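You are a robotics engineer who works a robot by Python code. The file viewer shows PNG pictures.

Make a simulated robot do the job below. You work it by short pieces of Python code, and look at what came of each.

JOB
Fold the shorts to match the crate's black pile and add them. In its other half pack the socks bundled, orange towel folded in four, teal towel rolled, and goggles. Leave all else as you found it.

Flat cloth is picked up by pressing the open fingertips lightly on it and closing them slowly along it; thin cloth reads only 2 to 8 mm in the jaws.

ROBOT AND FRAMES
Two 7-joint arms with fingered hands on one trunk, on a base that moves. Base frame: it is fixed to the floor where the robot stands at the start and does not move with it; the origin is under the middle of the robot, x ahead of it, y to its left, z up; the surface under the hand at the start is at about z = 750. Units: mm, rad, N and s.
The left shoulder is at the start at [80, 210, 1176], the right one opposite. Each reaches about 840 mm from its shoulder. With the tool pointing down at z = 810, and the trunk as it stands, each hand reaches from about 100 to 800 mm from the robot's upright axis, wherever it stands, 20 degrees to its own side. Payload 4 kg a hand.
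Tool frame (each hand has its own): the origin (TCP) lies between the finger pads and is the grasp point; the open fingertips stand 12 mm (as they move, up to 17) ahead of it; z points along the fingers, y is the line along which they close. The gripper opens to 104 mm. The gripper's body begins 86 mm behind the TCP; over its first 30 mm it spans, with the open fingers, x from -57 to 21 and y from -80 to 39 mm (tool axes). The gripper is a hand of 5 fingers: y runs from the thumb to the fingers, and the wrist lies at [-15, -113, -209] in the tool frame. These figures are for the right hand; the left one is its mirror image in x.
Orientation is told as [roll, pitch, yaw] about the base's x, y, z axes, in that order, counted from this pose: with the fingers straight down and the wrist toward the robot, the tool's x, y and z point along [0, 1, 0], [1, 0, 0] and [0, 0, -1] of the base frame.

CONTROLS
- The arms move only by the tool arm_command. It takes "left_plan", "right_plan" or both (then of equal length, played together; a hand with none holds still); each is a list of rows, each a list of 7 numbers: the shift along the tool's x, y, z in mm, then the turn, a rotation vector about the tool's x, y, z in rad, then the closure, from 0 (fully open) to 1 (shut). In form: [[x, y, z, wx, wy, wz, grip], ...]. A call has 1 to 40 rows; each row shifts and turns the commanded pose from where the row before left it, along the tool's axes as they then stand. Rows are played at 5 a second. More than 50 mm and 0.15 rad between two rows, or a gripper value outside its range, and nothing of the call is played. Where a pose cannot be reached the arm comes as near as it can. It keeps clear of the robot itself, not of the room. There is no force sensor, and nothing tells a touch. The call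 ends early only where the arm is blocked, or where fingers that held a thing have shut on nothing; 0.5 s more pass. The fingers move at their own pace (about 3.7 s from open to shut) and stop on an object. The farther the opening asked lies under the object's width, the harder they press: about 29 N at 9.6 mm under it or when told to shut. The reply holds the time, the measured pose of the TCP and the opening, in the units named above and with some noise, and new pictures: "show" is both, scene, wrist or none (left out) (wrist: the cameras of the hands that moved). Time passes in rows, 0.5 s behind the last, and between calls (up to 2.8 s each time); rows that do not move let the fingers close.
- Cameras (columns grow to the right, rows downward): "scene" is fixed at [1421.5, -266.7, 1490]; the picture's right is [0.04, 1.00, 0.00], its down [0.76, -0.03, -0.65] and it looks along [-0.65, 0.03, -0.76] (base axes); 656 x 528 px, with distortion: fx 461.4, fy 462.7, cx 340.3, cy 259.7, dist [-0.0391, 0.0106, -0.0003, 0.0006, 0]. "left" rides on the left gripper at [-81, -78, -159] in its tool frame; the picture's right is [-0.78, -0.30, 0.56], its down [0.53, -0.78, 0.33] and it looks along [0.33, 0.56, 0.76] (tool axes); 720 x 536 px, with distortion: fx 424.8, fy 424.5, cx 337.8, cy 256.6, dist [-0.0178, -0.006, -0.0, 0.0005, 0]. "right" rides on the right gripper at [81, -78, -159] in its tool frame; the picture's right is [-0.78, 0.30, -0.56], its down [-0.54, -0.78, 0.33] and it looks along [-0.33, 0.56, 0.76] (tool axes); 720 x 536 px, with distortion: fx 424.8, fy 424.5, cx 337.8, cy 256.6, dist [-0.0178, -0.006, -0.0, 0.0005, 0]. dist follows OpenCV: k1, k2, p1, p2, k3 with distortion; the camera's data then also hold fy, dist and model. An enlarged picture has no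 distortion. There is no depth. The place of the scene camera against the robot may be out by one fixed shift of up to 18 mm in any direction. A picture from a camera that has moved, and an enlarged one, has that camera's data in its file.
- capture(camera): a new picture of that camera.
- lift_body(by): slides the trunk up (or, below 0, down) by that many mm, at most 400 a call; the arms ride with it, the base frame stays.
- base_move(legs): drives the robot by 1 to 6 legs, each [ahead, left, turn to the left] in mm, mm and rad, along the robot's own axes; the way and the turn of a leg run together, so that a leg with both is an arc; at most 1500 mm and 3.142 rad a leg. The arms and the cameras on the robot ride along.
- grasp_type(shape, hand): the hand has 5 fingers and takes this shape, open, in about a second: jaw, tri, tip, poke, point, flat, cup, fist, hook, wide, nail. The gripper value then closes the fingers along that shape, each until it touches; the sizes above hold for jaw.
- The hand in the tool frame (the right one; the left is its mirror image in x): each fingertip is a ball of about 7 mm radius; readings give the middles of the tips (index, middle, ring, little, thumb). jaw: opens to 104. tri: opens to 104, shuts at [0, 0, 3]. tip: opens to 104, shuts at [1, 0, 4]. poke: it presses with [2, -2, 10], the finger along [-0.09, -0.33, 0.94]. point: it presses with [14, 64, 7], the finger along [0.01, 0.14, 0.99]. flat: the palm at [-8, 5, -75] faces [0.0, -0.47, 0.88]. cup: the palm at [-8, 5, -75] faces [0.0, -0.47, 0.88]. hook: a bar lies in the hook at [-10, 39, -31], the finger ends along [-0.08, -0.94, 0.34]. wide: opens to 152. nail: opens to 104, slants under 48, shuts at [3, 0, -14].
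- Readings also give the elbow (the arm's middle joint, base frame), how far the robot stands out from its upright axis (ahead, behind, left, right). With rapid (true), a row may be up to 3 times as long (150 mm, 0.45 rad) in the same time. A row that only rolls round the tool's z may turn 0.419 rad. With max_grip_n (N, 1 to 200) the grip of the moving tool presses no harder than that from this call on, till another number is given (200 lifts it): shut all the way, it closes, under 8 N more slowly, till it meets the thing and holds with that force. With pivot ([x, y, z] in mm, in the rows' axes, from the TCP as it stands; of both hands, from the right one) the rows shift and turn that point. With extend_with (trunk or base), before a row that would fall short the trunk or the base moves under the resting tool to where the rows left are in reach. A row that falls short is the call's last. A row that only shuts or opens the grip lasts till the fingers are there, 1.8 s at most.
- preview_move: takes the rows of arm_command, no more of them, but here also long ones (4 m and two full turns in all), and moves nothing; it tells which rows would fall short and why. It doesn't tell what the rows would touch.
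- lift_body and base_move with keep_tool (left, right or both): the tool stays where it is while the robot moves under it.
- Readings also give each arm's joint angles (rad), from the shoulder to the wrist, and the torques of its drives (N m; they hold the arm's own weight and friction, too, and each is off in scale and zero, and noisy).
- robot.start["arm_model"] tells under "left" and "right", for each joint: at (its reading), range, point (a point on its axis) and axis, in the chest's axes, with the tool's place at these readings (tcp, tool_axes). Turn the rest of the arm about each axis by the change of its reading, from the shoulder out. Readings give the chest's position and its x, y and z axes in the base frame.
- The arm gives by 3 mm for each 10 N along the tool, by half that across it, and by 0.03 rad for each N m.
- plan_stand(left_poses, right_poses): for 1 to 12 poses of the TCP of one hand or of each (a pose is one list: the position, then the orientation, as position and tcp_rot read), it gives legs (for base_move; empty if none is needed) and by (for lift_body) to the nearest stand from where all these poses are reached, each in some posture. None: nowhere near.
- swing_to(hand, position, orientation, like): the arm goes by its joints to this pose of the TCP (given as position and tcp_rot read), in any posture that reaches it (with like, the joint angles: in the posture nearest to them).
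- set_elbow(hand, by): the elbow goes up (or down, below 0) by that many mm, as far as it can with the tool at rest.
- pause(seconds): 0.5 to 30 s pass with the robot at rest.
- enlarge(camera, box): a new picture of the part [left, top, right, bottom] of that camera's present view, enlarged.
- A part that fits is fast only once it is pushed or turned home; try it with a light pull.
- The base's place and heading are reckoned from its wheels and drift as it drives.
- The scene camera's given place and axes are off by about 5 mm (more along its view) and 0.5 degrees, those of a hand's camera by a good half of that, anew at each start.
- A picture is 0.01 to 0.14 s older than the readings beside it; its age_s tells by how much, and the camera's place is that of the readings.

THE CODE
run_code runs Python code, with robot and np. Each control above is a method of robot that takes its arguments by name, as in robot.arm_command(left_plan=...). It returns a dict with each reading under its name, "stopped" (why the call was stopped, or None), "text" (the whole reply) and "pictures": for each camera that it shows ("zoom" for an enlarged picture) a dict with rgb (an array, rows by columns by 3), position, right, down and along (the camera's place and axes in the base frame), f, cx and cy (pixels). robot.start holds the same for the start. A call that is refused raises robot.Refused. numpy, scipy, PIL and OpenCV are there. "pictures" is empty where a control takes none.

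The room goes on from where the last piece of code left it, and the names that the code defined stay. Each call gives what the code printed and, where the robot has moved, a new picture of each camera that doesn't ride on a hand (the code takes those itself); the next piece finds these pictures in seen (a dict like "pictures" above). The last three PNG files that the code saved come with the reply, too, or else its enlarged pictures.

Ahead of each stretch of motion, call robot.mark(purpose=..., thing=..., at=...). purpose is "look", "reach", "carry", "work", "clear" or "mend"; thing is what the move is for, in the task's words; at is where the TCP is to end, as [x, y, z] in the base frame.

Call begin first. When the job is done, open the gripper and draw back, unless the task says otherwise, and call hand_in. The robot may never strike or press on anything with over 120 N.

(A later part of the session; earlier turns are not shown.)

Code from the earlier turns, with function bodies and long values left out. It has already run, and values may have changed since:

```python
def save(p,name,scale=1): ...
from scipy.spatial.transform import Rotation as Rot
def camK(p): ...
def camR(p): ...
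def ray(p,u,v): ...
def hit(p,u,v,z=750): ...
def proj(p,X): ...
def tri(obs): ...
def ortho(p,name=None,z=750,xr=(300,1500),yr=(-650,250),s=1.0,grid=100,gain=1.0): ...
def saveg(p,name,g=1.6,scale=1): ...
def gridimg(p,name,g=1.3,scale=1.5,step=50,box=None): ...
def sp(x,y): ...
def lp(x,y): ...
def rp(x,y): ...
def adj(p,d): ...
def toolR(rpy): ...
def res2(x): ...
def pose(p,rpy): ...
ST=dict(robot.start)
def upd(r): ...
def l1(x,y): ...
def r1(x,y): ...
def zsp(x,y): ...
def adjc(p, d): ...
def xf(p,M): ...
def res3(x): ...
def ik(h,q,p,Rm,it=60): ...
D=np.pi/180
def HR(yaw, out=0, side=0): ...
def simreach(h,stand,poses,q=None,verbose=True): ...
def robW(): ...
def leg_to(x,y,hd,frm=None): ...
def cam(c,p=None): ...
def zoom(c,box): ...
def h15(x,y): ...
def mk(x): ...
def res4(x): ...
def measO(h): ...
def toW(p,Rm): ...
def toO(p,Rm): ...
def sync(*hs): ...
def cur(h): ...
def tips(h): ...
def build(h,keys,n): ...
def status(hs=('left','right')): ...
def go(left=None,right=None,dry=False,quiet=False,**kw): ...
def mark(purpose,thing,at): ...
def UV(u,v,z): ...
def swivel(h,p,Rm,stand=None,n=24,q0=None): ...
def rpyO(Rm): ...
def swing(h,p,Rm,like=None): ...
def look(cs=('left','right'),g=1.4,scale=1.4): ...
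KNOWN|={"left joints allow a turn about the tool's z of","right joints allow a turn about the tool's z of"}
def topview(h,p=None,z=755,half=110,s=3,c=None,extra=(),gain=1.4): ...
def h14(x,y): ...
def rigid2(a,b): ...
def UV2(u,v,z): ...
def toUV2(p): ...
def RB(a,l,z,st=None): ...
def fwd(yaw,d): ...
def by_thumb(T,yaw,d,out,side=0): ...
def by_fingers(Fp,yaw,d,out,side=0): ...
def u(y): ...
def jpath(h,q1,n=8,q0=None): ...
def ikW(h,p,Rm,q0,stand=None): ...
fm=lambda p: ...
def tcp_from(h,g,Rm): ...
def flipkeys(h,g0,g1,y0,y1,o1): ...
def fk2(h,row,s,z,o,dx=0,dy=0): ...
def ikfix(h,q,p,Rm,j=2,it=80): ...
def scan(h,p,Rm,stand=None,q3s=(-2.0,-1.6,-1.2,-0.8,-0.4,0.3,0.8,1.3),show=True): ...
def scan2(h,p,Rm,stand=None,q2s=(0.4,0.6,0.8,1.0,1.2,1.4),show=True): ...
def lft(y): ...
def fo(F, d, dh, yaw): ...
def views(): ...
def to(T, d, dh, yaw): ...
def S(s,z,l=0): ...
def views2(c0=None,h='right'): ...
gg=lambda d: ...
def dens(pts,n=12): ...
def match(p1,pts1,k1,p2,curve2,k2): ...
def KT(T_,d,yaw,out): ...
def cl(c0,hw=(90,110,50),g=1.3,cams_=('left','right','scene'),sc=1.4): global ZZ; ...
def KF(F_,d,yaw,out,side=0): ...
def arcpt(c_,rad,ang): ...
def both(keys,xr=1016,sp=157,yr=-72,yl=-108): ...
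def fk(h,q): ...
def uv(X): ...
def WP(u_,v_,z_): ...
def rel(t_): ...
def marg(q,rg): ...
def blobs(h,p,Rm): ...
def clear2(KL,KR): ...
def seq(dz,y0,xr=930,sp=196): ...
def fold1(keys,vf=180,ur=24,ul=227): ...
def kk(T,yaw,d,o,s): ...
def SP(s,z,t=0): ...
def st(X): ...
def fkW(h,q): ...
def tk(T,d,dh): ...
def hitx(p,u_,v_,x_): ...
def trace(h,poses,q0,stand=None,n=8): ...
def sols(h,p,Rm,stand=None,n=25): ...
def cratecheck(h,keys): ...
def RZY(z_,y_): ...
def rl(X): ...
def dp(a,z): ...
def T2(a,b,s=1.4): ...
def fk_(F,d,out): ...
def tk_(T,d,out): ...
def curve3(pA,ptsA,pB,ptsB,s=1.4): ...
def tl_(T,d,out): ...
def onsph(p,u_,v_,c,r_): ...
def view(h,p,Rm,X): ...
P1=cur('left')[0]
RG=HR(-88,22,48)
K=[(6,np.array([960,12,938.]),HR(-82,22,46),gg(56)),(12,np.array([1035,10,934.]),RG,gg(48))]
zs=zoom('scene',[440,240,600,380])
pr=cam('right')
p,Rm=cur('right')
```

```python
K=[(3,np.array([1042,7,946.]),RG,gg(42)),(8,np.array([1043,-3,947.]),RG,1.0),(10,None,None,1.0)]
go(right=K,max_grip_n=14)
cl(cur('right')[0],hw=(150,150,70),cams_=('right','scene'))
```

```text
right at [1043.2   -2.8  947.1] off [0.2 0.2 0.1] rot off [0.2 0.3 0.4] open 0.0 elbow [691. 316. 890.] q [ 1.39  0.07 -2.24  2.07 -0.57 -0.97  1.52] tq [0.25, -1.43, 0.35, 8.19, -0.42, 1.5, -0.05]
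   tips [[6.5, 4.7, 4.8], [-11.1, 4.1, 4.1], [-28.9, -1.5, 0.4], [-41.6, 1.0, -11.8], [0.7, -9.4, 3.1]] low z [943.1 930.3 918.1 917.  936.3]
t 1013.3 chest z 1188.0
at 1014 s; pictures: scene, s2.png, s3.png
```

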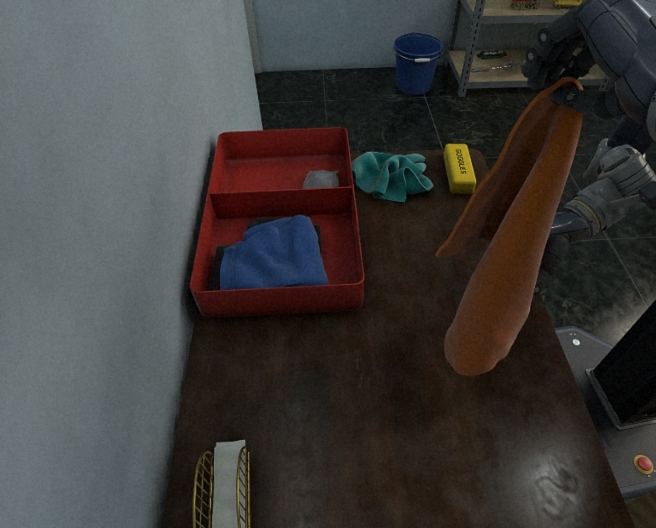

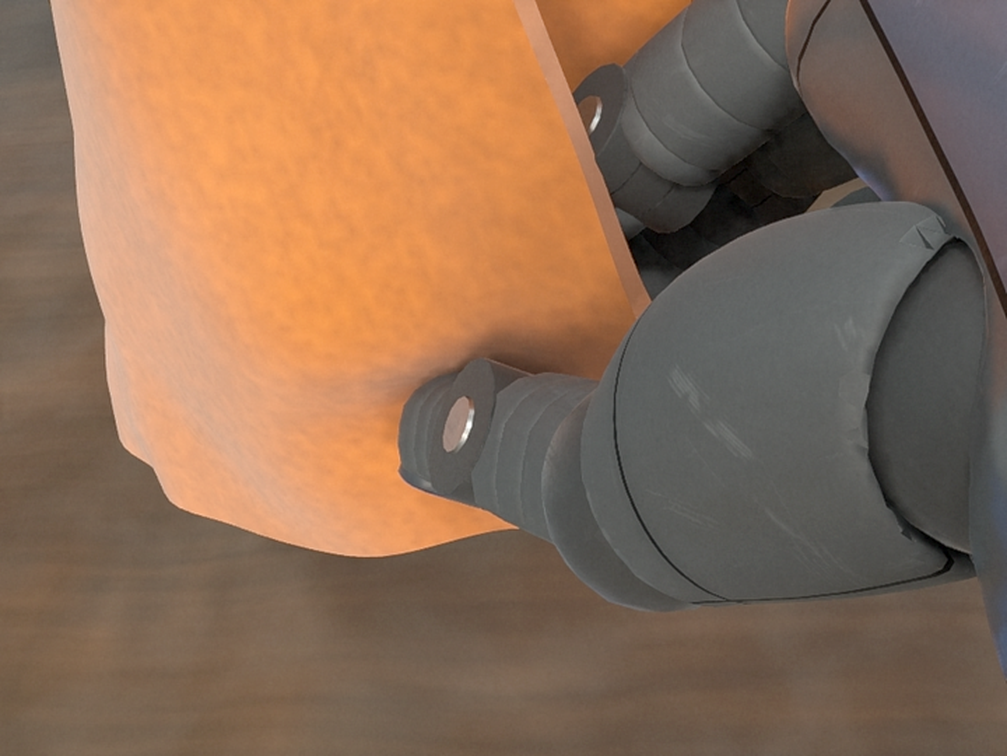

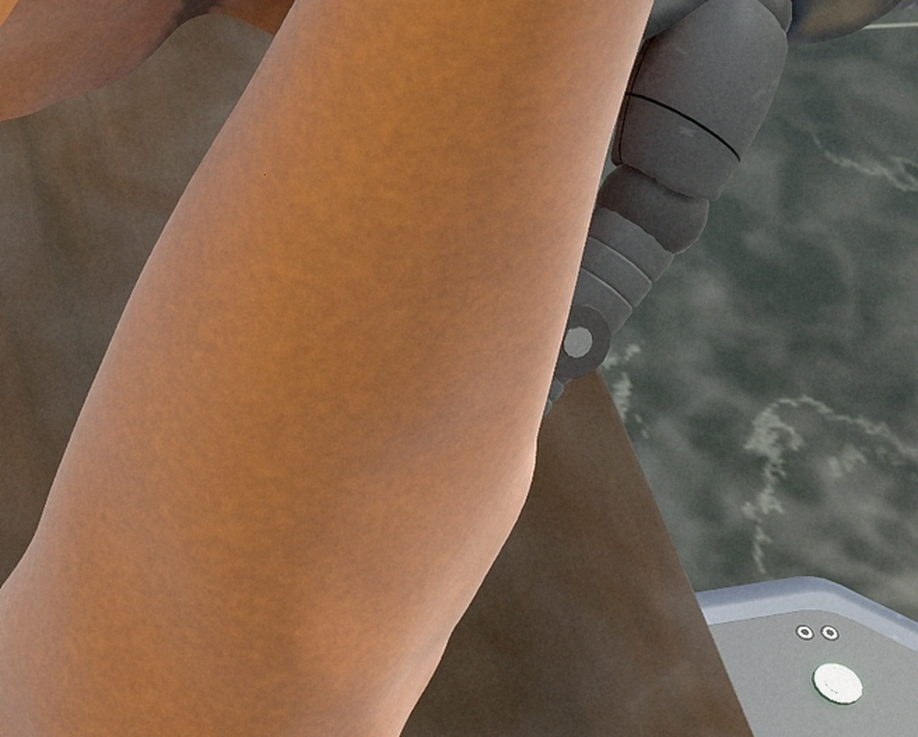

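```python
pL,RL=cur('left'); pR,RR=cur('right')
mid0=(pL+pR)/2; v0=(pL-pR); L0=np.linalg.norm(v0); v0=v0/L0
mid1=np.array([1100,-150,1040.]); v1=np.array([1,0,0.])
RL1=HR(-102,22,0); RR1=HR(-78,22,0)
def slerp(Ra,Rb,s): return Ra@Rot.from_rotvec(s*Rot.from_matrix(Ra.T@Rb).as_rotvec()).as_matrix()
KL=[];KR=[]
N=24
for i in range(1,7):
    s=i/6; s2=0.5-0.5*np.cos(np.pi*s)*1.0; s2=0.5*s+0.5*s2
    om=np.arccos(v0@v1); v=(np.sin((1-s2)*om)*v0+np.sin(s2*om)*v1)/np.sin(om)
    m=mid0+(mid1-mid0)*s2+np.array([0,0,25*np.sin(np.pi*s2)]); Ls=L0-6-10*np.sin(np.pi*s2)
    KL.append((4*i,m+v*Ls/2,slerp(RL,RL1,s2),1.0)); KR.append((4*i,m-v*Ls/2,slerp(RR,RR1,s2),1.0))
print(L0,[ (k[1].round().tolist()) for k in KR])
go(left=KL,right=KR,dry=True); print(clear2(KL,KR))
```

```text
328.0655422320363 [[1021.0, -18.0, 956.0], [991.0, -42.0, 971.0], [962.0, -72.0, 992.0], [943.0, -104.0, 1012.0], [937.0, -131.0, 1029.0], [939.0, -150.0, 1040.0]]
left max step 19.2 rot 0.071
right max step 12.0 rot 0.045
every row is in reach
left fingertips at the last pose, as now bent (base frame): [[1281.0, -144.0, 1039.0], [1299.0, -145.0, 1040.0], [1316.0, -142.0, 1041.0], [1331.0, -142.0, 1053.0], [1291.0, -131.0, 1037.0]]
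right fingertips at the last pose, as now bent (base frame): [[976.0, -148.0, 1037.0], [959.0, -151.0, 1038.0], [942.0, -149.0, 1040.0], [927.0, -149.0, 1052.0], [967.0, -136.0, 1033.0]]
left model: max err 0.3 lowest elbow [1425.  290. 1098.] last elbow [1425.  290. 1098.] q [ 1.12  1.28 -1.29  1.66  1.16 -0.85  0.15]
right model: max err 13.3 lowest elbow [731. 329. 888.] last elbow [ 998.  293. 1053.] q [ 1.84 -1.12 -1.88  1.9  -0.7  -1.03 -0.55]
[(224, 326), (224, 323), (224, 321), (224, 318), (225, 317), (226, 315), (229, 315), (232, 314), (234, 313), (237, 313), (240, 312), (244, 312), (246, 312), (242, 313), (234, 314), (224, 314), (215, 315), (206, 316), (197, 317), (187, 318), (180, 319), (173, 321), (166, 322), (158, 322)]
at 1016 s; pictures: scene
```

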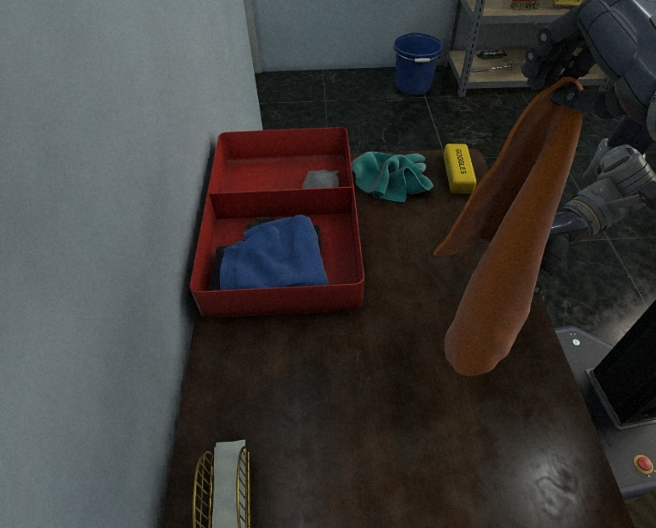

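```python
KL=[];KR=[]
for i in range(1,7):
    s=i/6; s2=0.5*s+0.5*(0.5-0.5*np.cos(np.pi*s))
    v=(np.sin((1-s2)*om)*v0+np.sin(s2*om)*v1)/np.sin(om)
    m=mid0+(mid1-mid0)*s2+np.array([0,0,45*np.sin(np.pi*s2)]); Ls=L0-6-10*np.sin(np.pi*s2)
    KL.append((4*i,m+v*Ls/2,slerp(RL,RL1,s2),1.0)); KR.append((4*i,m-v*Ls/2,slerp(RR,RR1,s2),1.0))
mark('work','orange towel',KR[-1][1])
go(left=KL[:3],right=KR[:3])
KL2=[(k[0]-12,*k[1:]) for k in KL[3:]]; KR2=[(k[0]-12,*k[1:]) for k in KR[3:]]
go(left=KL2,right=KR2,dry=True)
```

```text
left at [1186.1 -111.4 1226.4] off [ 1.3 -1.6 -0.3] rot off [ 0.2  0.2 -0. ] open 4.2 elbow [1417.  242. 1147.] q [ 0.97  1.48 -0.85  1.44  1.96 -1.18 -0.56] tq [0.64, 11.56, 5.18, 1.26, 0.56, 1.16, -0.01]
   tips [[-6.4, 10.6, 6.0], [11.3, 9.5, 2.5], [27.7, 4.8, 0.5], [42.0, 5.5, -11.5], [1.2, -3.2, 1.8]] low z [1219.8 1223.3 1223.4 1234.8 1216.2]
right at [ 962.2  -72.2 1012.1] off [ 0.5 -0.4  0.3] rot off [0.2 0.  0. ] open 0.0 elbow [887. 320. 933.] q [ 1.76 -0.58 -2.03  2.15 -0.33 -1.25  0.16] tq [-0.23, -5.48, -3.41, 5.91, 0.21, 1.85, 0.04]
   tips [[6.5, 4.7, 4.8], [-11.1, 4.1, 4.1], [-28.9, -1.5, 0.4], [-41.6, 1.0, -11.8], [0.7, -9.4, 3.1]] low z [1005.4  998.6  992.5  998.5  999.4]
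t 1018.9 chest z 1188.3
left max step 20.2 rot 0.071
right max step 11.4 rot 0.045
right hand would fall short: row 10, 12 (row 10: joint 1, 2 at its end (1 is at the shoulder); short by 6.0 mm and 0.017 rad; another posture of the arm reaches the last pose; with extend_with the robot looks for a place from which the rows are in reach)
left fingertips at the last pose, as now bent (base frame): [[1281.0, -144.0, 1039.0], [1299.0, -145.0, 1040.0], [1316.0, -142.0, 1041.0], [1331.0, -142.0, 1053.0], [1292.0, -131.0, 1037.0]]
right fingertips at the last pose, as now bent (base frame): [[976.0, -147.0, 1037.0], [959.0, -150.0, 1038.0], [941.0, -148.0, 1040.0], [927.0, -149.0, 1052.0], [967.0, -136.0, 1033.0]]
left model: max err 0.0 lowest elbow [1427.  291. 1104.] last elbow [1427.  291. 1104.] q [ 1.12  1.3  -1.31  1.66  1.17 -0.83  0.17]
right model: max err 13.2 lowest elbow [898. 307. 938.] last elbow [ 999.  293. 1053.] q [ 1.84 -1.12 -1.88  1.9  -0.7  -1.03 -0.56]
at 1019 s; pictures: scene
```

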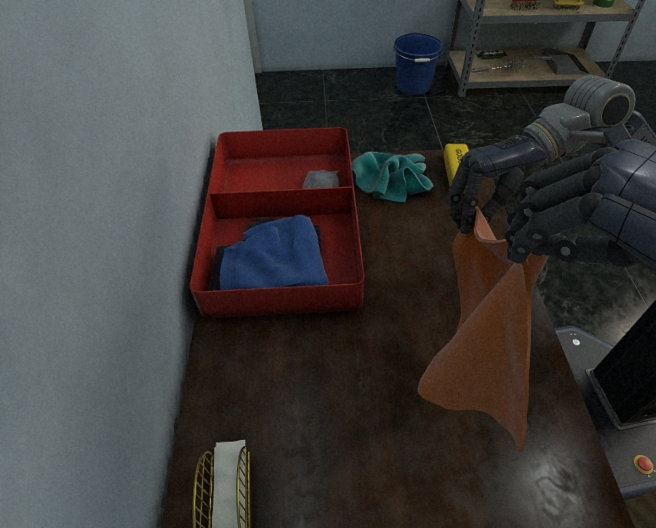

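```python
pR,RR_=cur('right')
s=sols('right',pR,RR_,None,20)
for m,q,el in s[:8]: print(round(m,2),q.round(2),el.round())
r=upd(robot.set_elbow(hand='right',by=-60)); print(r['stopped'],{k:v for k,v in r.items() if k not in KNOWN}); status(['right'])
```

```text
0.42 [ 0.62  1.54 -1.78  2.14  0.31 -1.26  2.06] [ 570.   58. 1184.]
0.05 [ 0.61  1.61 -1.81  2.14 -2.81  1.24 -1.01] [ 575.   56. 1205.]
None {'right hand out of reach, approached as far as the arm can': 'row 1'}
right at [ 961.6  -72.1 1011.8] off [-0.1 -0.4  0. ] rot off [ 0.2  0.  -0. ] open 0.0 elbow [876. 314. 926.] q [ 1.79 -0.54 -2.08  2.15 -0.32 -1.26  0.2 ] tq [0.43, -5.82, -3.49, 5.59, 0.25, 1.62, 0.03]
   tips [[6.5, 4.7, 4.8], [-11.1, 4.1, 4.1], [-28.9, -1.5, 0.4], [-41.6, 1.0, -11.8], [0.7, -9.4, 3.1]] low z [1005.1  998.3  992.2  998.2  999.1]
t 1022.7 chest z 1187.9
at 1023 s; pictures: scene
```

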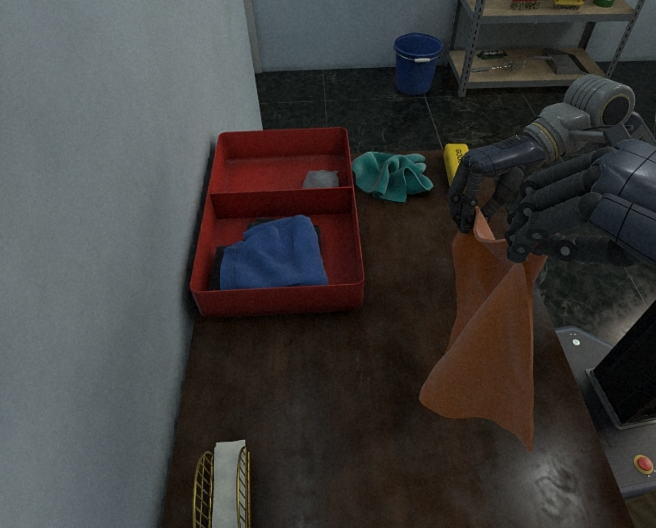

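```python
qn=np.array(ST['right_joint angles']); pL=cur('left')[0]
for tgt,Rt in [(pR,RR_),(np.array([939,-150,1040.]),RR1),(np.array([960,-130,1040.]),HR(-75,22,10))]:
    for seed in ([0.62,1.54,-1.78,2.14,0.31,-1.26,2.06],[0.9,0.8,-1.8,2.1,0,-1.4,1.3],[0.5,0.6,-1.3,2.1,0,-1.4,1.0],[1.2,0.4,-2.0,2.1,-0.2,-1.4,1.0]):
        q,e,el=ikW('right',tgt,Rt,seed)
        P=[fkW('right',qn+(q-qn)*s) for s in np.linspace(0,1,11)]
        print(tgt.round(),round(e,1),q.round(2),el.round(),'maxdist',round(max(np.linalg.norm(p_[0]-pL) for p_ in P)),'mid',P[5][0].round(),'rot',round(max(np.linalg.norm(Rot.from_matrix(RR_.T@p_[1]).as_rotvec()) for p_ in P)/D))
```

```text
[ 962.  -72. 1012.] 0.0 [ 0.62  1.54 -1.77  2.14  0.31 -1.26  2.06] [ 570.   58. 1184.] maxdist 457 mid [923.   2. 868.] rot 16
[ 962.  -72. 1012.] 0.2 [ 0.63  0.85 -1.38  2.15  0.09 -1.4   1.37] [606. 126. 988.] maxdist 436 mid [928. -11. 888.] rot 15
[ 962.  -72. 1012.] 0.2 [ 0.52  0.61 -1.17  2.15 -0.   -1.42  1.12] [650. 165. 939.] maxdist 433 mid [929. -11. 891.] rot 16
[ 962.  -72. 1012.] 0.1 [ 0.49  0.57 -1.11  2.15 -0.02 -1.42  1.07] [660. 173. 932.] maxdist 433 mid [929. -11. 891.] rot 16
[ 939. -150. 1040.] 0.0 [ 0.54  1.83 -1.75  1.87  0.69 -1.13  1.6 ] [ 597.   55. 1268.] maxdist 520 mid [892.  -3. 812.] rot 32
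[ 939. -150. 1040.] 0.0 [ 0.49  1.17 -1.25  1.87  0.35 -1.46  1.01] [ 615.   62. 1067.] maxdist 504 mid [885. -22. 831.] rot 31
[ 939. -150. 1040.] 0.0 [ 0.4   0.99 -1.06  1.87  0.22 -1.51  0.82] [ 647.   79. 1017.] maxdist 504 mid [882. -24. 834.] rot 32
[ 939. -150. 1040.] 0.0 [ 0.35  0.93 -0.97  1.87  0.16 -1.53  0.74] [ 663.   88. 1000.] maxdist 504 mid [880. -24. 834.] rot 33
[ 960. -130. 1040.] 0.0 [ 0.6   1.77 -1.72  1.93  0.64 -1.03  1.7 ] [ 580.   60. 1251.] maxdist 493 mid [904. -13. 834.] rot 24
[ 960. -130. 1040.] 0.0 [ 0.54  1.11 -1.23  1.93  0.39 -1.36  1.08] [ 608.   75. 1050.] maxdist 481 mid [901. -24. 848.] rot 25
[ 960. -130. 1040.] 0.1 [ 0.43  0.92 -1.03  1.93  0.28 -1.43  0.88] [645.  95. 999.] maxdist 482 mid [899. -24. 849.] rot 26
[ 960. -130. 1040.] 0.2 [ 0.39  0.87 -0.96  1.93  0.24 -1.45  0.82] [658. 102. 986.] maxdist 483 mid [898. -23. 848.] rot 26
at 1023 s; pictures: none, as the robot has not moved
```

```python
for via,Rv in [((900,-10,1000),HR(-80,22,22)),((860,-20,1010),HR(-78,22,15)),((880,0,1020),HR(-70,22,15)),((840,-40,1020),HR(-70,22,10)),((900,20,1020),HR(-60,22,15))]:
    print(via); q=trace('right',[(pR,RR_),(np.array(via,float),Rv)],qn)
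```

```text
(900, -10, 1000)
   [ 900.  -10. 1000.] err 0.1 [ 1.62 -0.17 -1.86  2.41 -0.05 -1.39  0.29] elbow [774. 333. 892.]
(860, -20, 1010)
   [ 860.  -20. 1010.] err 0.2 [ 1.84 -0.46 -1.81  2.43 -0.03 -1.55 -0.2 ] elbow [863. 312. 918.]
(880, 0, 1020)
   [ 880.    0. 1020.] err 0.2 [ 1.84 -0.62 -1.78  2.46 -0.01 -1.67 -0.4 ] elbow [903. 307. 942.]
(840, -40, 1020)
   [ 840.  -40. 1020.] err 21.6 [ 1.84 -1.12 -1.55  2.4  -0.24 -1.49 -1.01] elbow [1001.  294. 1058.]
(900, 20, 1020)
   [ 900.   20. 1020.] err 0.2 [ 1.84 -0.75 -1.7   2.45  0.05 -1.81 -0.62] elbow [934. 302. 967.]
at 1023 s; pictures: none, as the robot has not moved
```

```python
for via,Rv in [((940,-30,950),HR(-80,26,25)),((920,-20,950),HR(-78,30,22)),((930,-10,965),HR(-78,32,25)),((900,-10,960),HR(-70,30,22)),((930,-40,930),HR(-75,30,22))]:
    print(via); q=trace('right',[(pR,RR_),(np.array(via,float),Rv)],qn)
```

```text
(940, -30, 950)
   [940. -30. 950.] err 0.2 [ 1.42  0.27 -2.01  2.23 -0.22 -1.06  0.96] elbow [640. 304. 902.]
(920, -20, 950)
   [920. -20. 950.] err 0.2 [ 1.55  0.44 -2.2   2.28 -0.32 -0.99  1.11] elbow [591. 306. 922.]
(930, -10, 965)
   [930. -10. 965.] err 0.2 [ 1.51  0.45 -2.23  2.32 -0.41 -1.02  1.22] elbow [589. 300. 924.]
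(900, -10, 960)
   [900. -10. 960.] err 0.2 [ 1.74  0.53 -2.18  2.34  0.07 -0.83  0.82] elbow [569. 335. 936.]
(930, -40, 930)
   [930. -40. 930.] err 0.3 [ 1.57  0.39 -2.14  2.17 -0.21 -0.86  0.98] elbow [606. 312. 915.]
at 1023 s; pictures: none, as the robot has not moved
```

```python
KR=[(7,np.array([930,-10,965.]),HR(-78,32,25),1.0)]
KL=[(7,np.array([1168,-80,1158.]),cur('left')[1],1.0)]
print(clear2(KL,KR))
mark('mend','orange towel',KR[-1][1])
go(left=KL,right=KR)
if ST['right_joint angles'][1]>0.2:
    r=upd(robot.set_elbow(hand='right',by=130)); print(r['stopped'],{k:v for k,v in r.items() if k not in KNOWN}); status(['right'])
```

```text
[(250, 312), (257, 312), (262, 312), (263, 313), (264, 313), (266, 314), (267, 314)]
left at [1168.1  -79.9 1156.8] off [ 0.1  0.1 -1.2] rot off [ 0.2  0.1 -0. ] open 4.2 elbow [1417.  278. 1090.] q [ 1.08  1.28 -0.94  1.69  1.86 -1.1  -0.56] tq [0.58, 9.88, 5.17, 1.52, 0.47, 1.29, 0.03]
   tips [[-6.4, 10.6, 6.0], [11.3, 9.5, 2.5], [27.7, 4.8, 0.5], [42.0, 5.5, -11.5], [1.2, -3.2, 1.8]] low z [1150.2 1153.7 1153.9 1165.2 1146.6]
right at [929.7  -9.9 965.6] off [-0.3  0.1  0.6] rot off [ 0.3  0.2 -0.1] open 0.0 elbow [584. 293. 925.] q [ 1.46  0.46 -2.21  2.33 -0.42 -1.05  1.24] tq [0.37, 1.81, 2.4, 7.92, -0.57, 1.34, 0.01]
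   tips [[6.5, 4.7, 4.8], [-11.1, 4.1, 4.1], [-28.9, -1.5, 0.4], [-41.6, 1.0, -11.8], [0.7, -9.4, 3.1]] low z [959.9 952.7 945.4 950.7 952. ]
t 1025.5 chest z 1188.2
None {}
right at [929.8  -9.9 965.3] off [-0.2  0.1  0.3] rot off [ 0.3  0.1 -0. ] open 0.0 elbow [ 528.  129. 1056.] q [ 0.9   1.08 -2.11  2.33 -0.37 -1.34  1.96] tq [0.58, 6.27, 5.01, 5.9, -0.85, 0.03, -0.02]
   tips [[6.5, 4.7, 4.8], [-11.1, 4.1, 4.1], [-28.9, -1.5, 0.4], [-41.6, 1.0, -11.8], [0.7, -9.4, 3.1]] low z [959.6 952.4 945.1 950.3 951.7]
t 1027.2 chest z 1187.7
at 1027 s; pictures: scene
```

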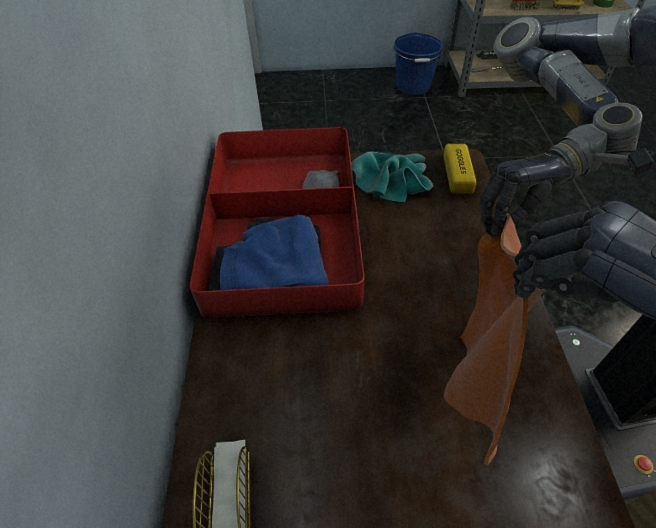

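```python
KR=[(7,np.array([930,-80,1015.]),HR(-78,27,12),1.0),(14,np.array([939,-150,1030.]),RR1,1.0)]
KL=[(7,np.array([1228,-115,1108.]),slerp(cur('left')[1],RL1,0.5),1.0),(14,np.array([1261,-150,1030.]),RL1,1.0)]
go(left=KL,right=KR,dry=True); print(clear2(KL,KR))
mark('work','orange towel',KR[-1][1])
go(left=KL,right=KR)
saveg(cam('left'),'s1.png',1.5,1.3); saveg(cam('right'),'s2.png',1.5,1.3)
```

```text
left max step 14.2 rot 0.049
right max step 13.8 rot 0.035
every row is in reach
left fingertips at the last pose, as now bent (base frame): [[1281.0, -144.0, 1029.0], [1299.0, -145.0, 1030.0], [1315.0, -142.0, 1031.0], [1331.0, -142.0, 1042.0], [1291.0, -131.0, 1027.0]]
right fingertips at the last pose, as now bent (base frame): [[976.0, -148.0, 1027.0], [959.0, -151.0, 1028.0], [941.0, -149.0, 1030.0], [927.0, -149.0, 1042.0], [967.0, -136.0, 1023.0]]
left model: max err 0.3 lowest elbow [1420.  290. 1084.] last elbow [1420.  290. 1084.] q [ 1.12  1.24 -1.27  1.66  1.13 -0.86  0.13]
right model: max err 0.0 lowest elbow [ 531.  122. 1066.] last elbow [ 586.   48. 1180.] q [ 0.56  1.54 -1.58  1.87  0.54 -1.28  1.38]
[(267, 312), (263, 311), (255, 311), (247, 311), (239, 311), (231, 313), (224, 314), (215, 316), (206, 317), (197, 318), (188, 319), (178, 320), (168, 321), (158, 322)]
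left at [1260.4 -150.7 1028.5] off [-0.6 -0.7 -1.5] rot off [-0.1  0.1 -0.3] open 4.1 elbow [1419.  294. 1086.] q [ 1.13  1.24 -1.28  1.66  1.14 -0.84  0.13] tq [0.65, 10.65, 5.68, 2.79, -0.15, 1.19, -0.08]
   tips [[-6.9, 9.6, 3.5], [11.3, 9.5, 2.5], [27.7, 4.8, 0.5], [42.0, 5.5, -11.5], [1.2, -3.2, 1.8]] low z [1021.9 1022.7 1022.8 1034.1 1018.6]
right at [ 939.5 -150.2 1030.1] off [ 0.5 -0.2  0.1] rot off [0.1 0.1 0.2] open 0.0 elbow [ 585.   47. 1182.] q [ 0.56  1.55 -1.58  1.88  0.54 -1.28  1.39] tq [0.05, 10.67, 7.65, 0.3, -0.83, 0.2, 0.06]
   tips [[6.5, 4.7, 4.8], [-11.1, 4.1, 4.1], [-28.9, -1.5, 0.4], [-41.6, 1.0, -11.8], [0.7, -9.4, 3.1]] low z [1020.4 1020.8 1022.2 1034.5 1016.7]
t 1030.8 chest z 1188.9
at 1031 s; pictures: scene, s1.png, s2.png
```

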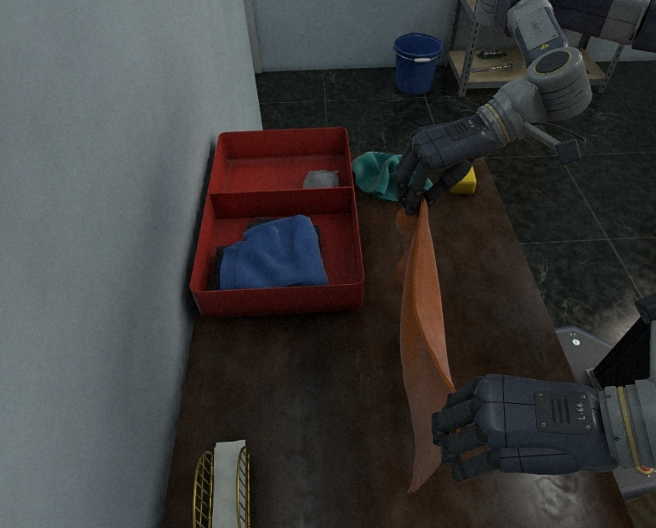

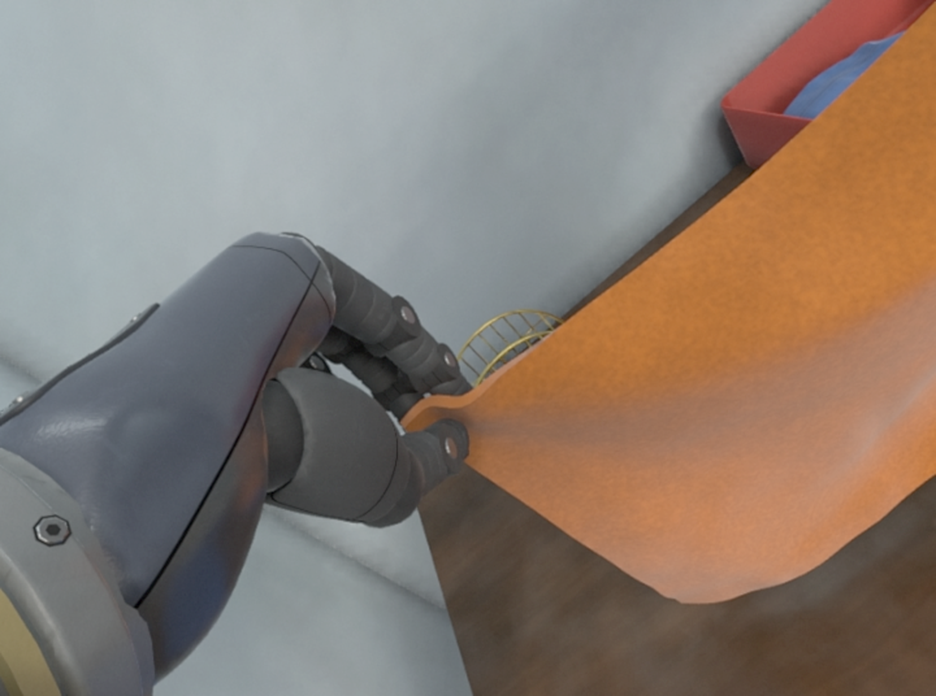

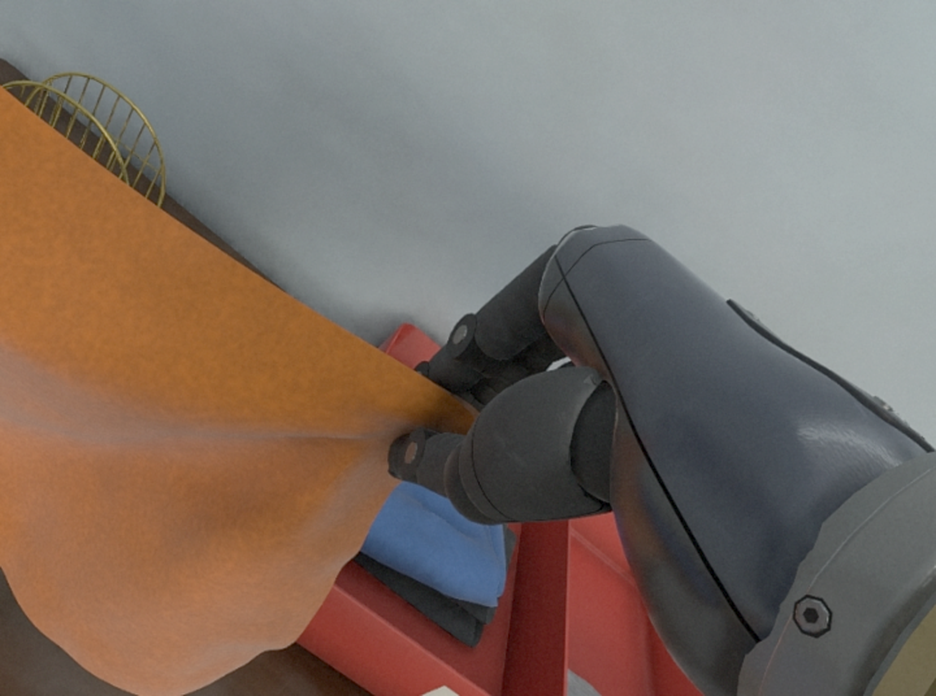

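```python
def two(keys,xr=936,sp=328,toe=12):
    KR=[(n_,np.array([xr,y_+dy_,z_+dz_]),HR(-90+toe,o_),1.0) for n_,y_,z_,o_,dy_,dz_ in keys]
    KL=[(n_,np.array([xr+sp,y_,z_]),HR(-90-toe,o_),1.0) for n_,y_,z_,o_,dy_,dz_ in keys]
    return KL,KR
KL,KR=two([(4,-168,1008,24,0,-15),(8,-140,982,26,-2,-15),(12,-98,950,26,-4,-15),(16,-50,910,24,-6,-14),(20,-5,872,20,-7,-14),(24,25,850,14,-7,-14)])
go(left=KL,right=KR,dry=True); print(min(clear2(KL,KR)))
go(left=KL,right=KR)
zs=zoom('scene',[380,270,600,528]); saveg(zs,'s3.png',1.7,1.4)
pl=cam('left'); pr=cam('right'); saveg(pl,'s1.png',1.5,1.4); saveg(pr,'s2.png',1.5,1.4)
```

```text
left max step 16.1 rot 0.026
right max step 15.5 rot 0.026
every row is in reach
left fingertips at the last pose, as now bent (base frame): [[1278.0, 32.0, 848.0], [1296.0, 30.0, 849.0], [1313.0, 33.0, 850.0], [1328.0, 31.0, 862.0], [1289.0, 44.0, 848.0]]
right fingertips at the last pose, as now bent (base frame): [[967.0, 21.0, 833.0], [950.0, 18.0, 833.0], [932.0, 19.0, 836.0], [919.0, 17.0, 848.0], [958.0, 33.0, 830.0]]
left model: max err 0.2 lowest elbow [1370.  444. 1003.] last elbow [1370.  474. 1020.] q [ 1.83  0.95 -1.92  1.98  0.95 -0.66 -0.11]
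right model: max err 0.3 lowest elbow [ 605.   77. 1048.] last elbow [ 605.   77. 1048.] q [ 0.56  1.04 -2.12  2.06 -0.04 -1.52  1.74]
(158, 328)
left at [1263.4   25.   849.5] off [-0.6  0.  -0.5] rot off [ 0.   0.1 -0.4] open 4.1 elbow [1379.  473. 1032.] q [ 1.81  1.   -1.94  1.98  0.97 -0.62 -0.08] tq [0.54, 5.45, 4.41, 4.52, -0.1, 1.14, -0.06]
   tips [[-6.9, 9.6, 3.5], [11.3, 9.5, 2.5], [27.7, 4.8, 0.5], [42.0, 5.5, -11.5], [0.3, -3.9, 1.4]] low z [841.4 842.3 843.1 854.9 840.2]
right at [935.4  18.5 836.6] off [-0.6  0.5  0.6] rot off [ 0.2 -0.1  0.1] open 0.0 elbow [ 603.   79. 1045.] q [ 0.56  1.04 -2.11  2.07 -0.04 -1.52  1.73] tq [0.29, 7.49, 4.6, 4.84, -0.76, -0.2, -0.02]
   tips [[6.5, 4.7, 4.8], [-11.0, 2.8, 3.4], [-28.9, -1.5, 0.4], [-41.6, 1.0, -11.8], [0.7, -9.4, 3.1]] low z [826.1 826.9 828.8 841.2 824.3]
t 1040.2 chest z 1187.2
at 1040 s; pictures: scene, s3.png, s1.png, s2.png
```

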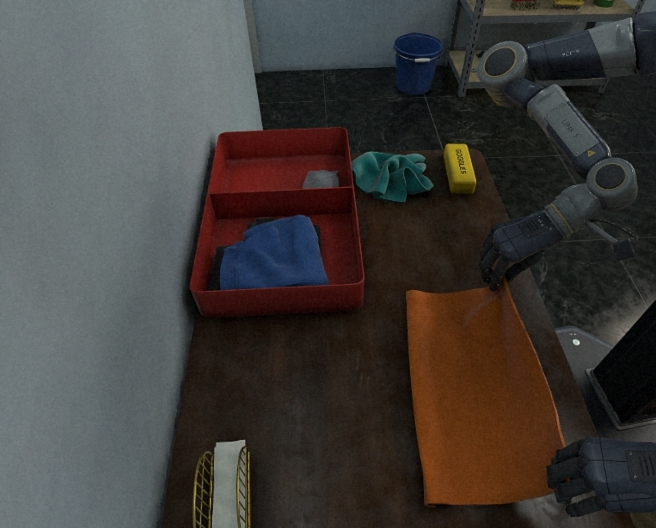

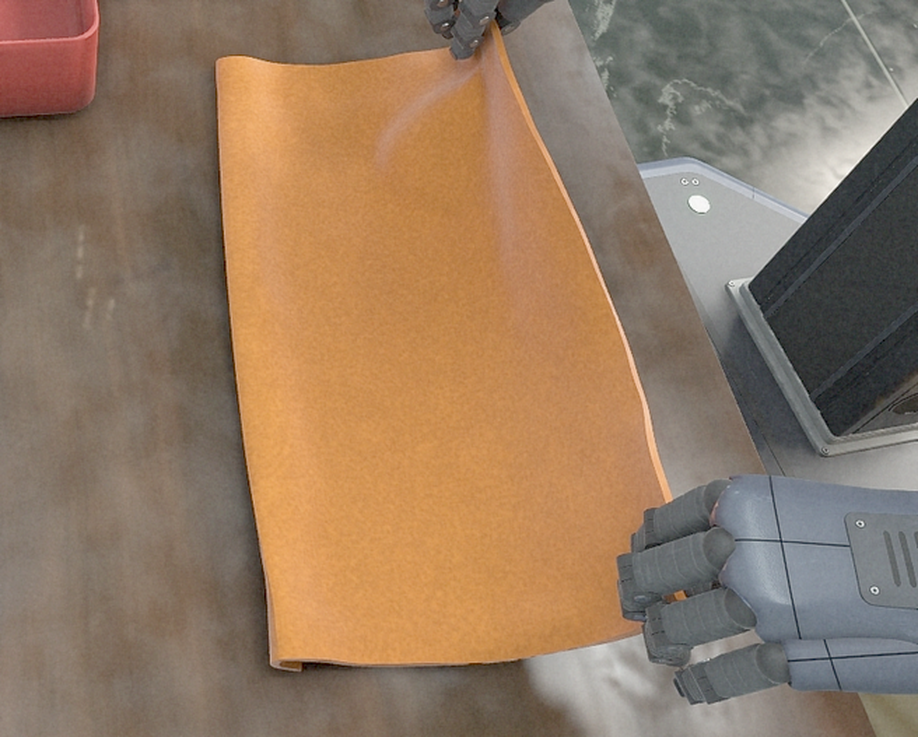

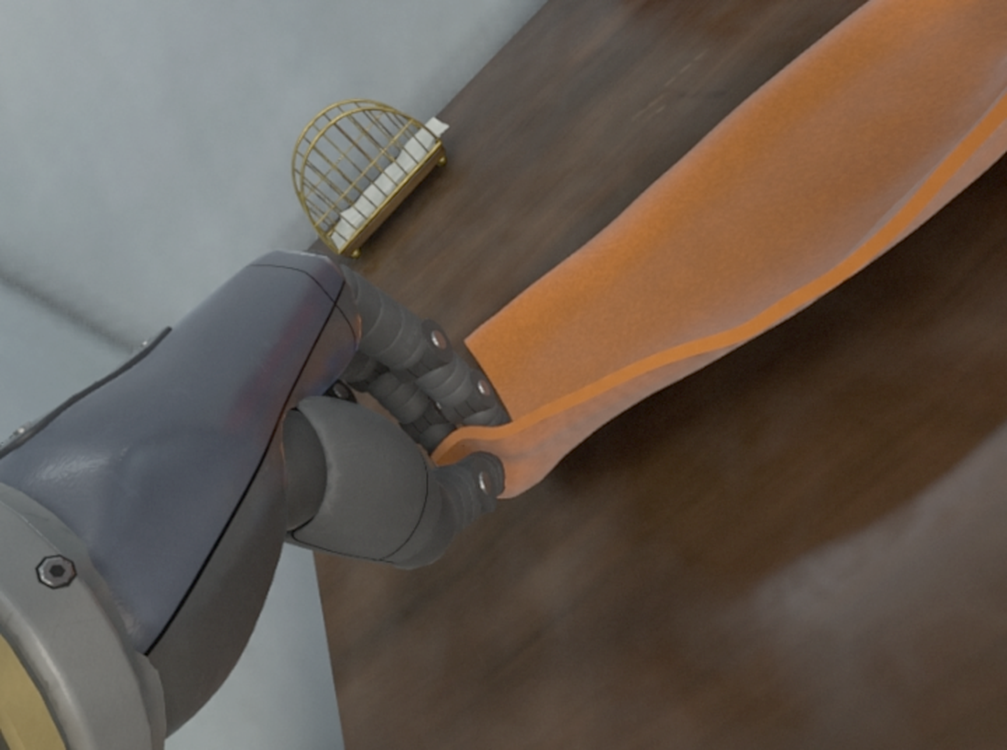

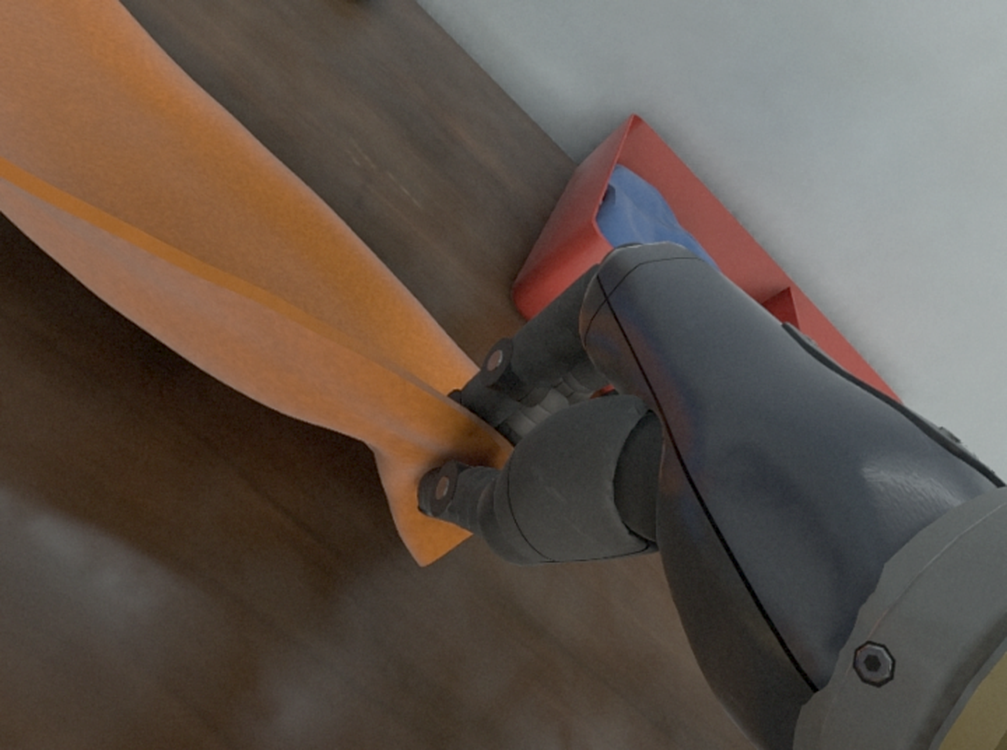

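```python
z1=zoom('scene',[410,475,470,520]); saveg(z1,'s1.png',1.9,1.4)
z2=zoom('scene',[395,275,455,320]); saveg(z2,'s2.png',1.9,1.4)
print([hit(zs,a/1.4,b/1.4,758).round() for a,b in [(217,60),(228,300),(250,500),(272,662),(300,668)]])
```

```text
[array([ 892., -124.,  758.]), array([1070., -141.,  758.]), array([1187., -146.,  758.]), array([1266., -147.,  758.]), array([1269., -134.,  758.])]
at 1040 s; pictures: s1.png, s2.png
```

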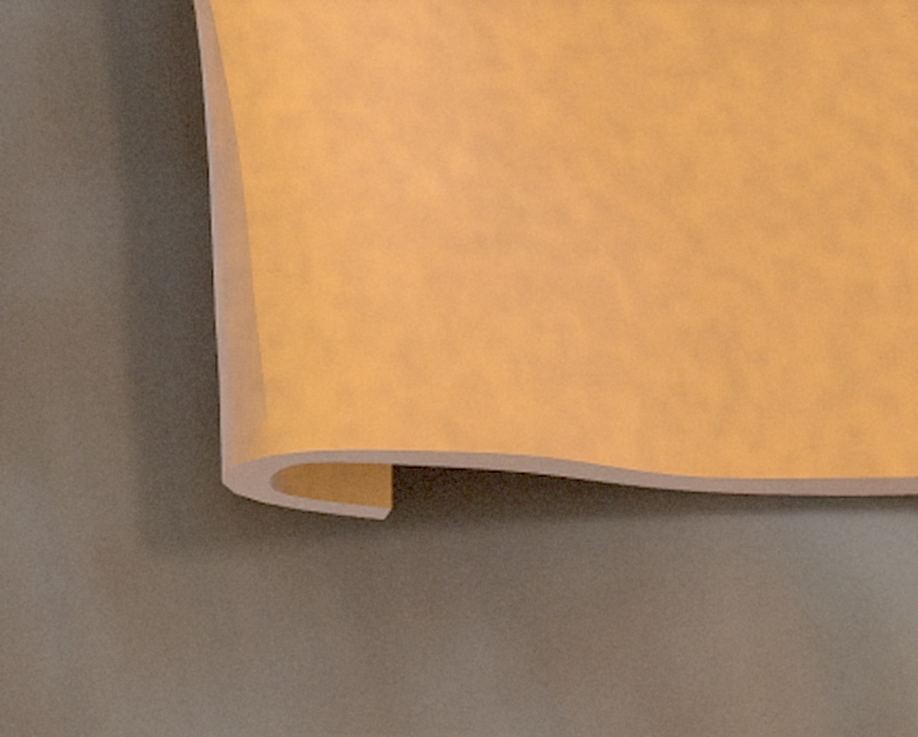

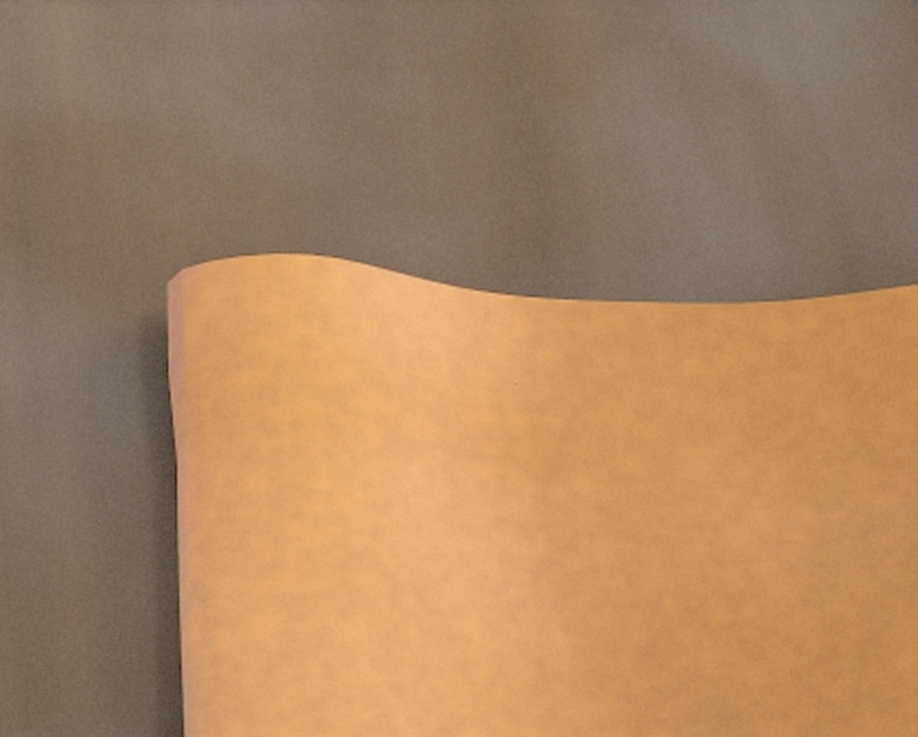

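```python
KL,KR=two([(5,-30,925,20,-5,-14),(11,-115,1005,22,-2,-15),(17,-180,1022,22,0,-15)])
go(left=KL,right=KR,dry=True)
mark('mend','orange towel',KR[-1][1])
go(left=KL,right=KR)
zs=zoom('scene',[340,180,520,528]); saveg(zs,'s3.png',1.7,1.4)
pl=cam('left'); pr=cam('right'); saveg(pl,'s1.png',1.5,1.4); saveg(pr,'s2.png',1.5,1.4)
```

```text
left max step 21.8 rot 0.021
right max step 21.3 rot 0.021
every row is in reach
left fingertips at the last pose, as now bent (base frame): [[1285.0, -173.0, 1021.0], [1302.0, -174.0, 1022.0], [1319.0, -172.0, 1023.0], [1334.0, -172.0, 1035.0], [1295.0, -160.0, 1019.0]]
right fingertips at the last pose, as now bent (base frame): [[974.0, -178.0, 1004.0], [957.0, -180.0, 1005.0], [940.0, -179.0, 1007.0], [925.0, -180.0, 1019.0], [965.0, -166.0, 1000.0]]
left model: max err 0.2 lowest elbow [1383.  465. 1030.] last elbow [1420.  270. 1102.] q [ 1.04  1.3  -1.33  1.53  1.17 -0.77  0.12]
right model: max err 0.3 lowest elbow [ 602.   77. 1053.] last elbow [ 588.   51. 1145.] q [ 0.56  1.43 -1.56  1.76  0.46 -1.2   1.29]
left at [1262.9 -181.5 1020.7] off [-1.1 -1.5 -1.3] rot off [-0.  0. -0.] open 4.1 elbow [1418.  272. 1102.] q [ 1.05  1.3  -1.33  1.54  1.17 -0.77  0.12] tq [1.06, 11.41, 5.99, 2.3, -0.3, 1.23, 0.0]
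   tips [[-6.9, 9.6, 3.5], [11.3, 9.5, 2.5], [27.7, 4.8, 0.5], [42.0, 5.5, -11.5], [1.1, -3.4, 1.1]] low z [1014.1 1014.9 1015.  1026.4 1011.4]
right at [ 936.8 -179.8 1006.7] off [ 0.8  0.2 -0.3] rot off [ 0.  -0.1  0.1] open 0.0 elbow [ 586.   49. 1147.] q [ 0.56  1.44 -1.56  1.77  0.46 -1.21  1.3 ] tq [0.55, 11.3, 7.8, 0.37, -0.79, 0.58, 0.0]
   tips [[6.5, 4.7, 4.8], [-11.1, 4.1, 3.8], [-28.9, -1.5, 0.4], [-41.6, 1.0, -11.8], [0.7, -9.4, 3.1]] low z [ 997.   997.7  998.7 1010.9  993.3]
t 1044.2 chest z 1187.7
at 1045 s; pictures: scene, s3.png, s1.png, s2.png
```

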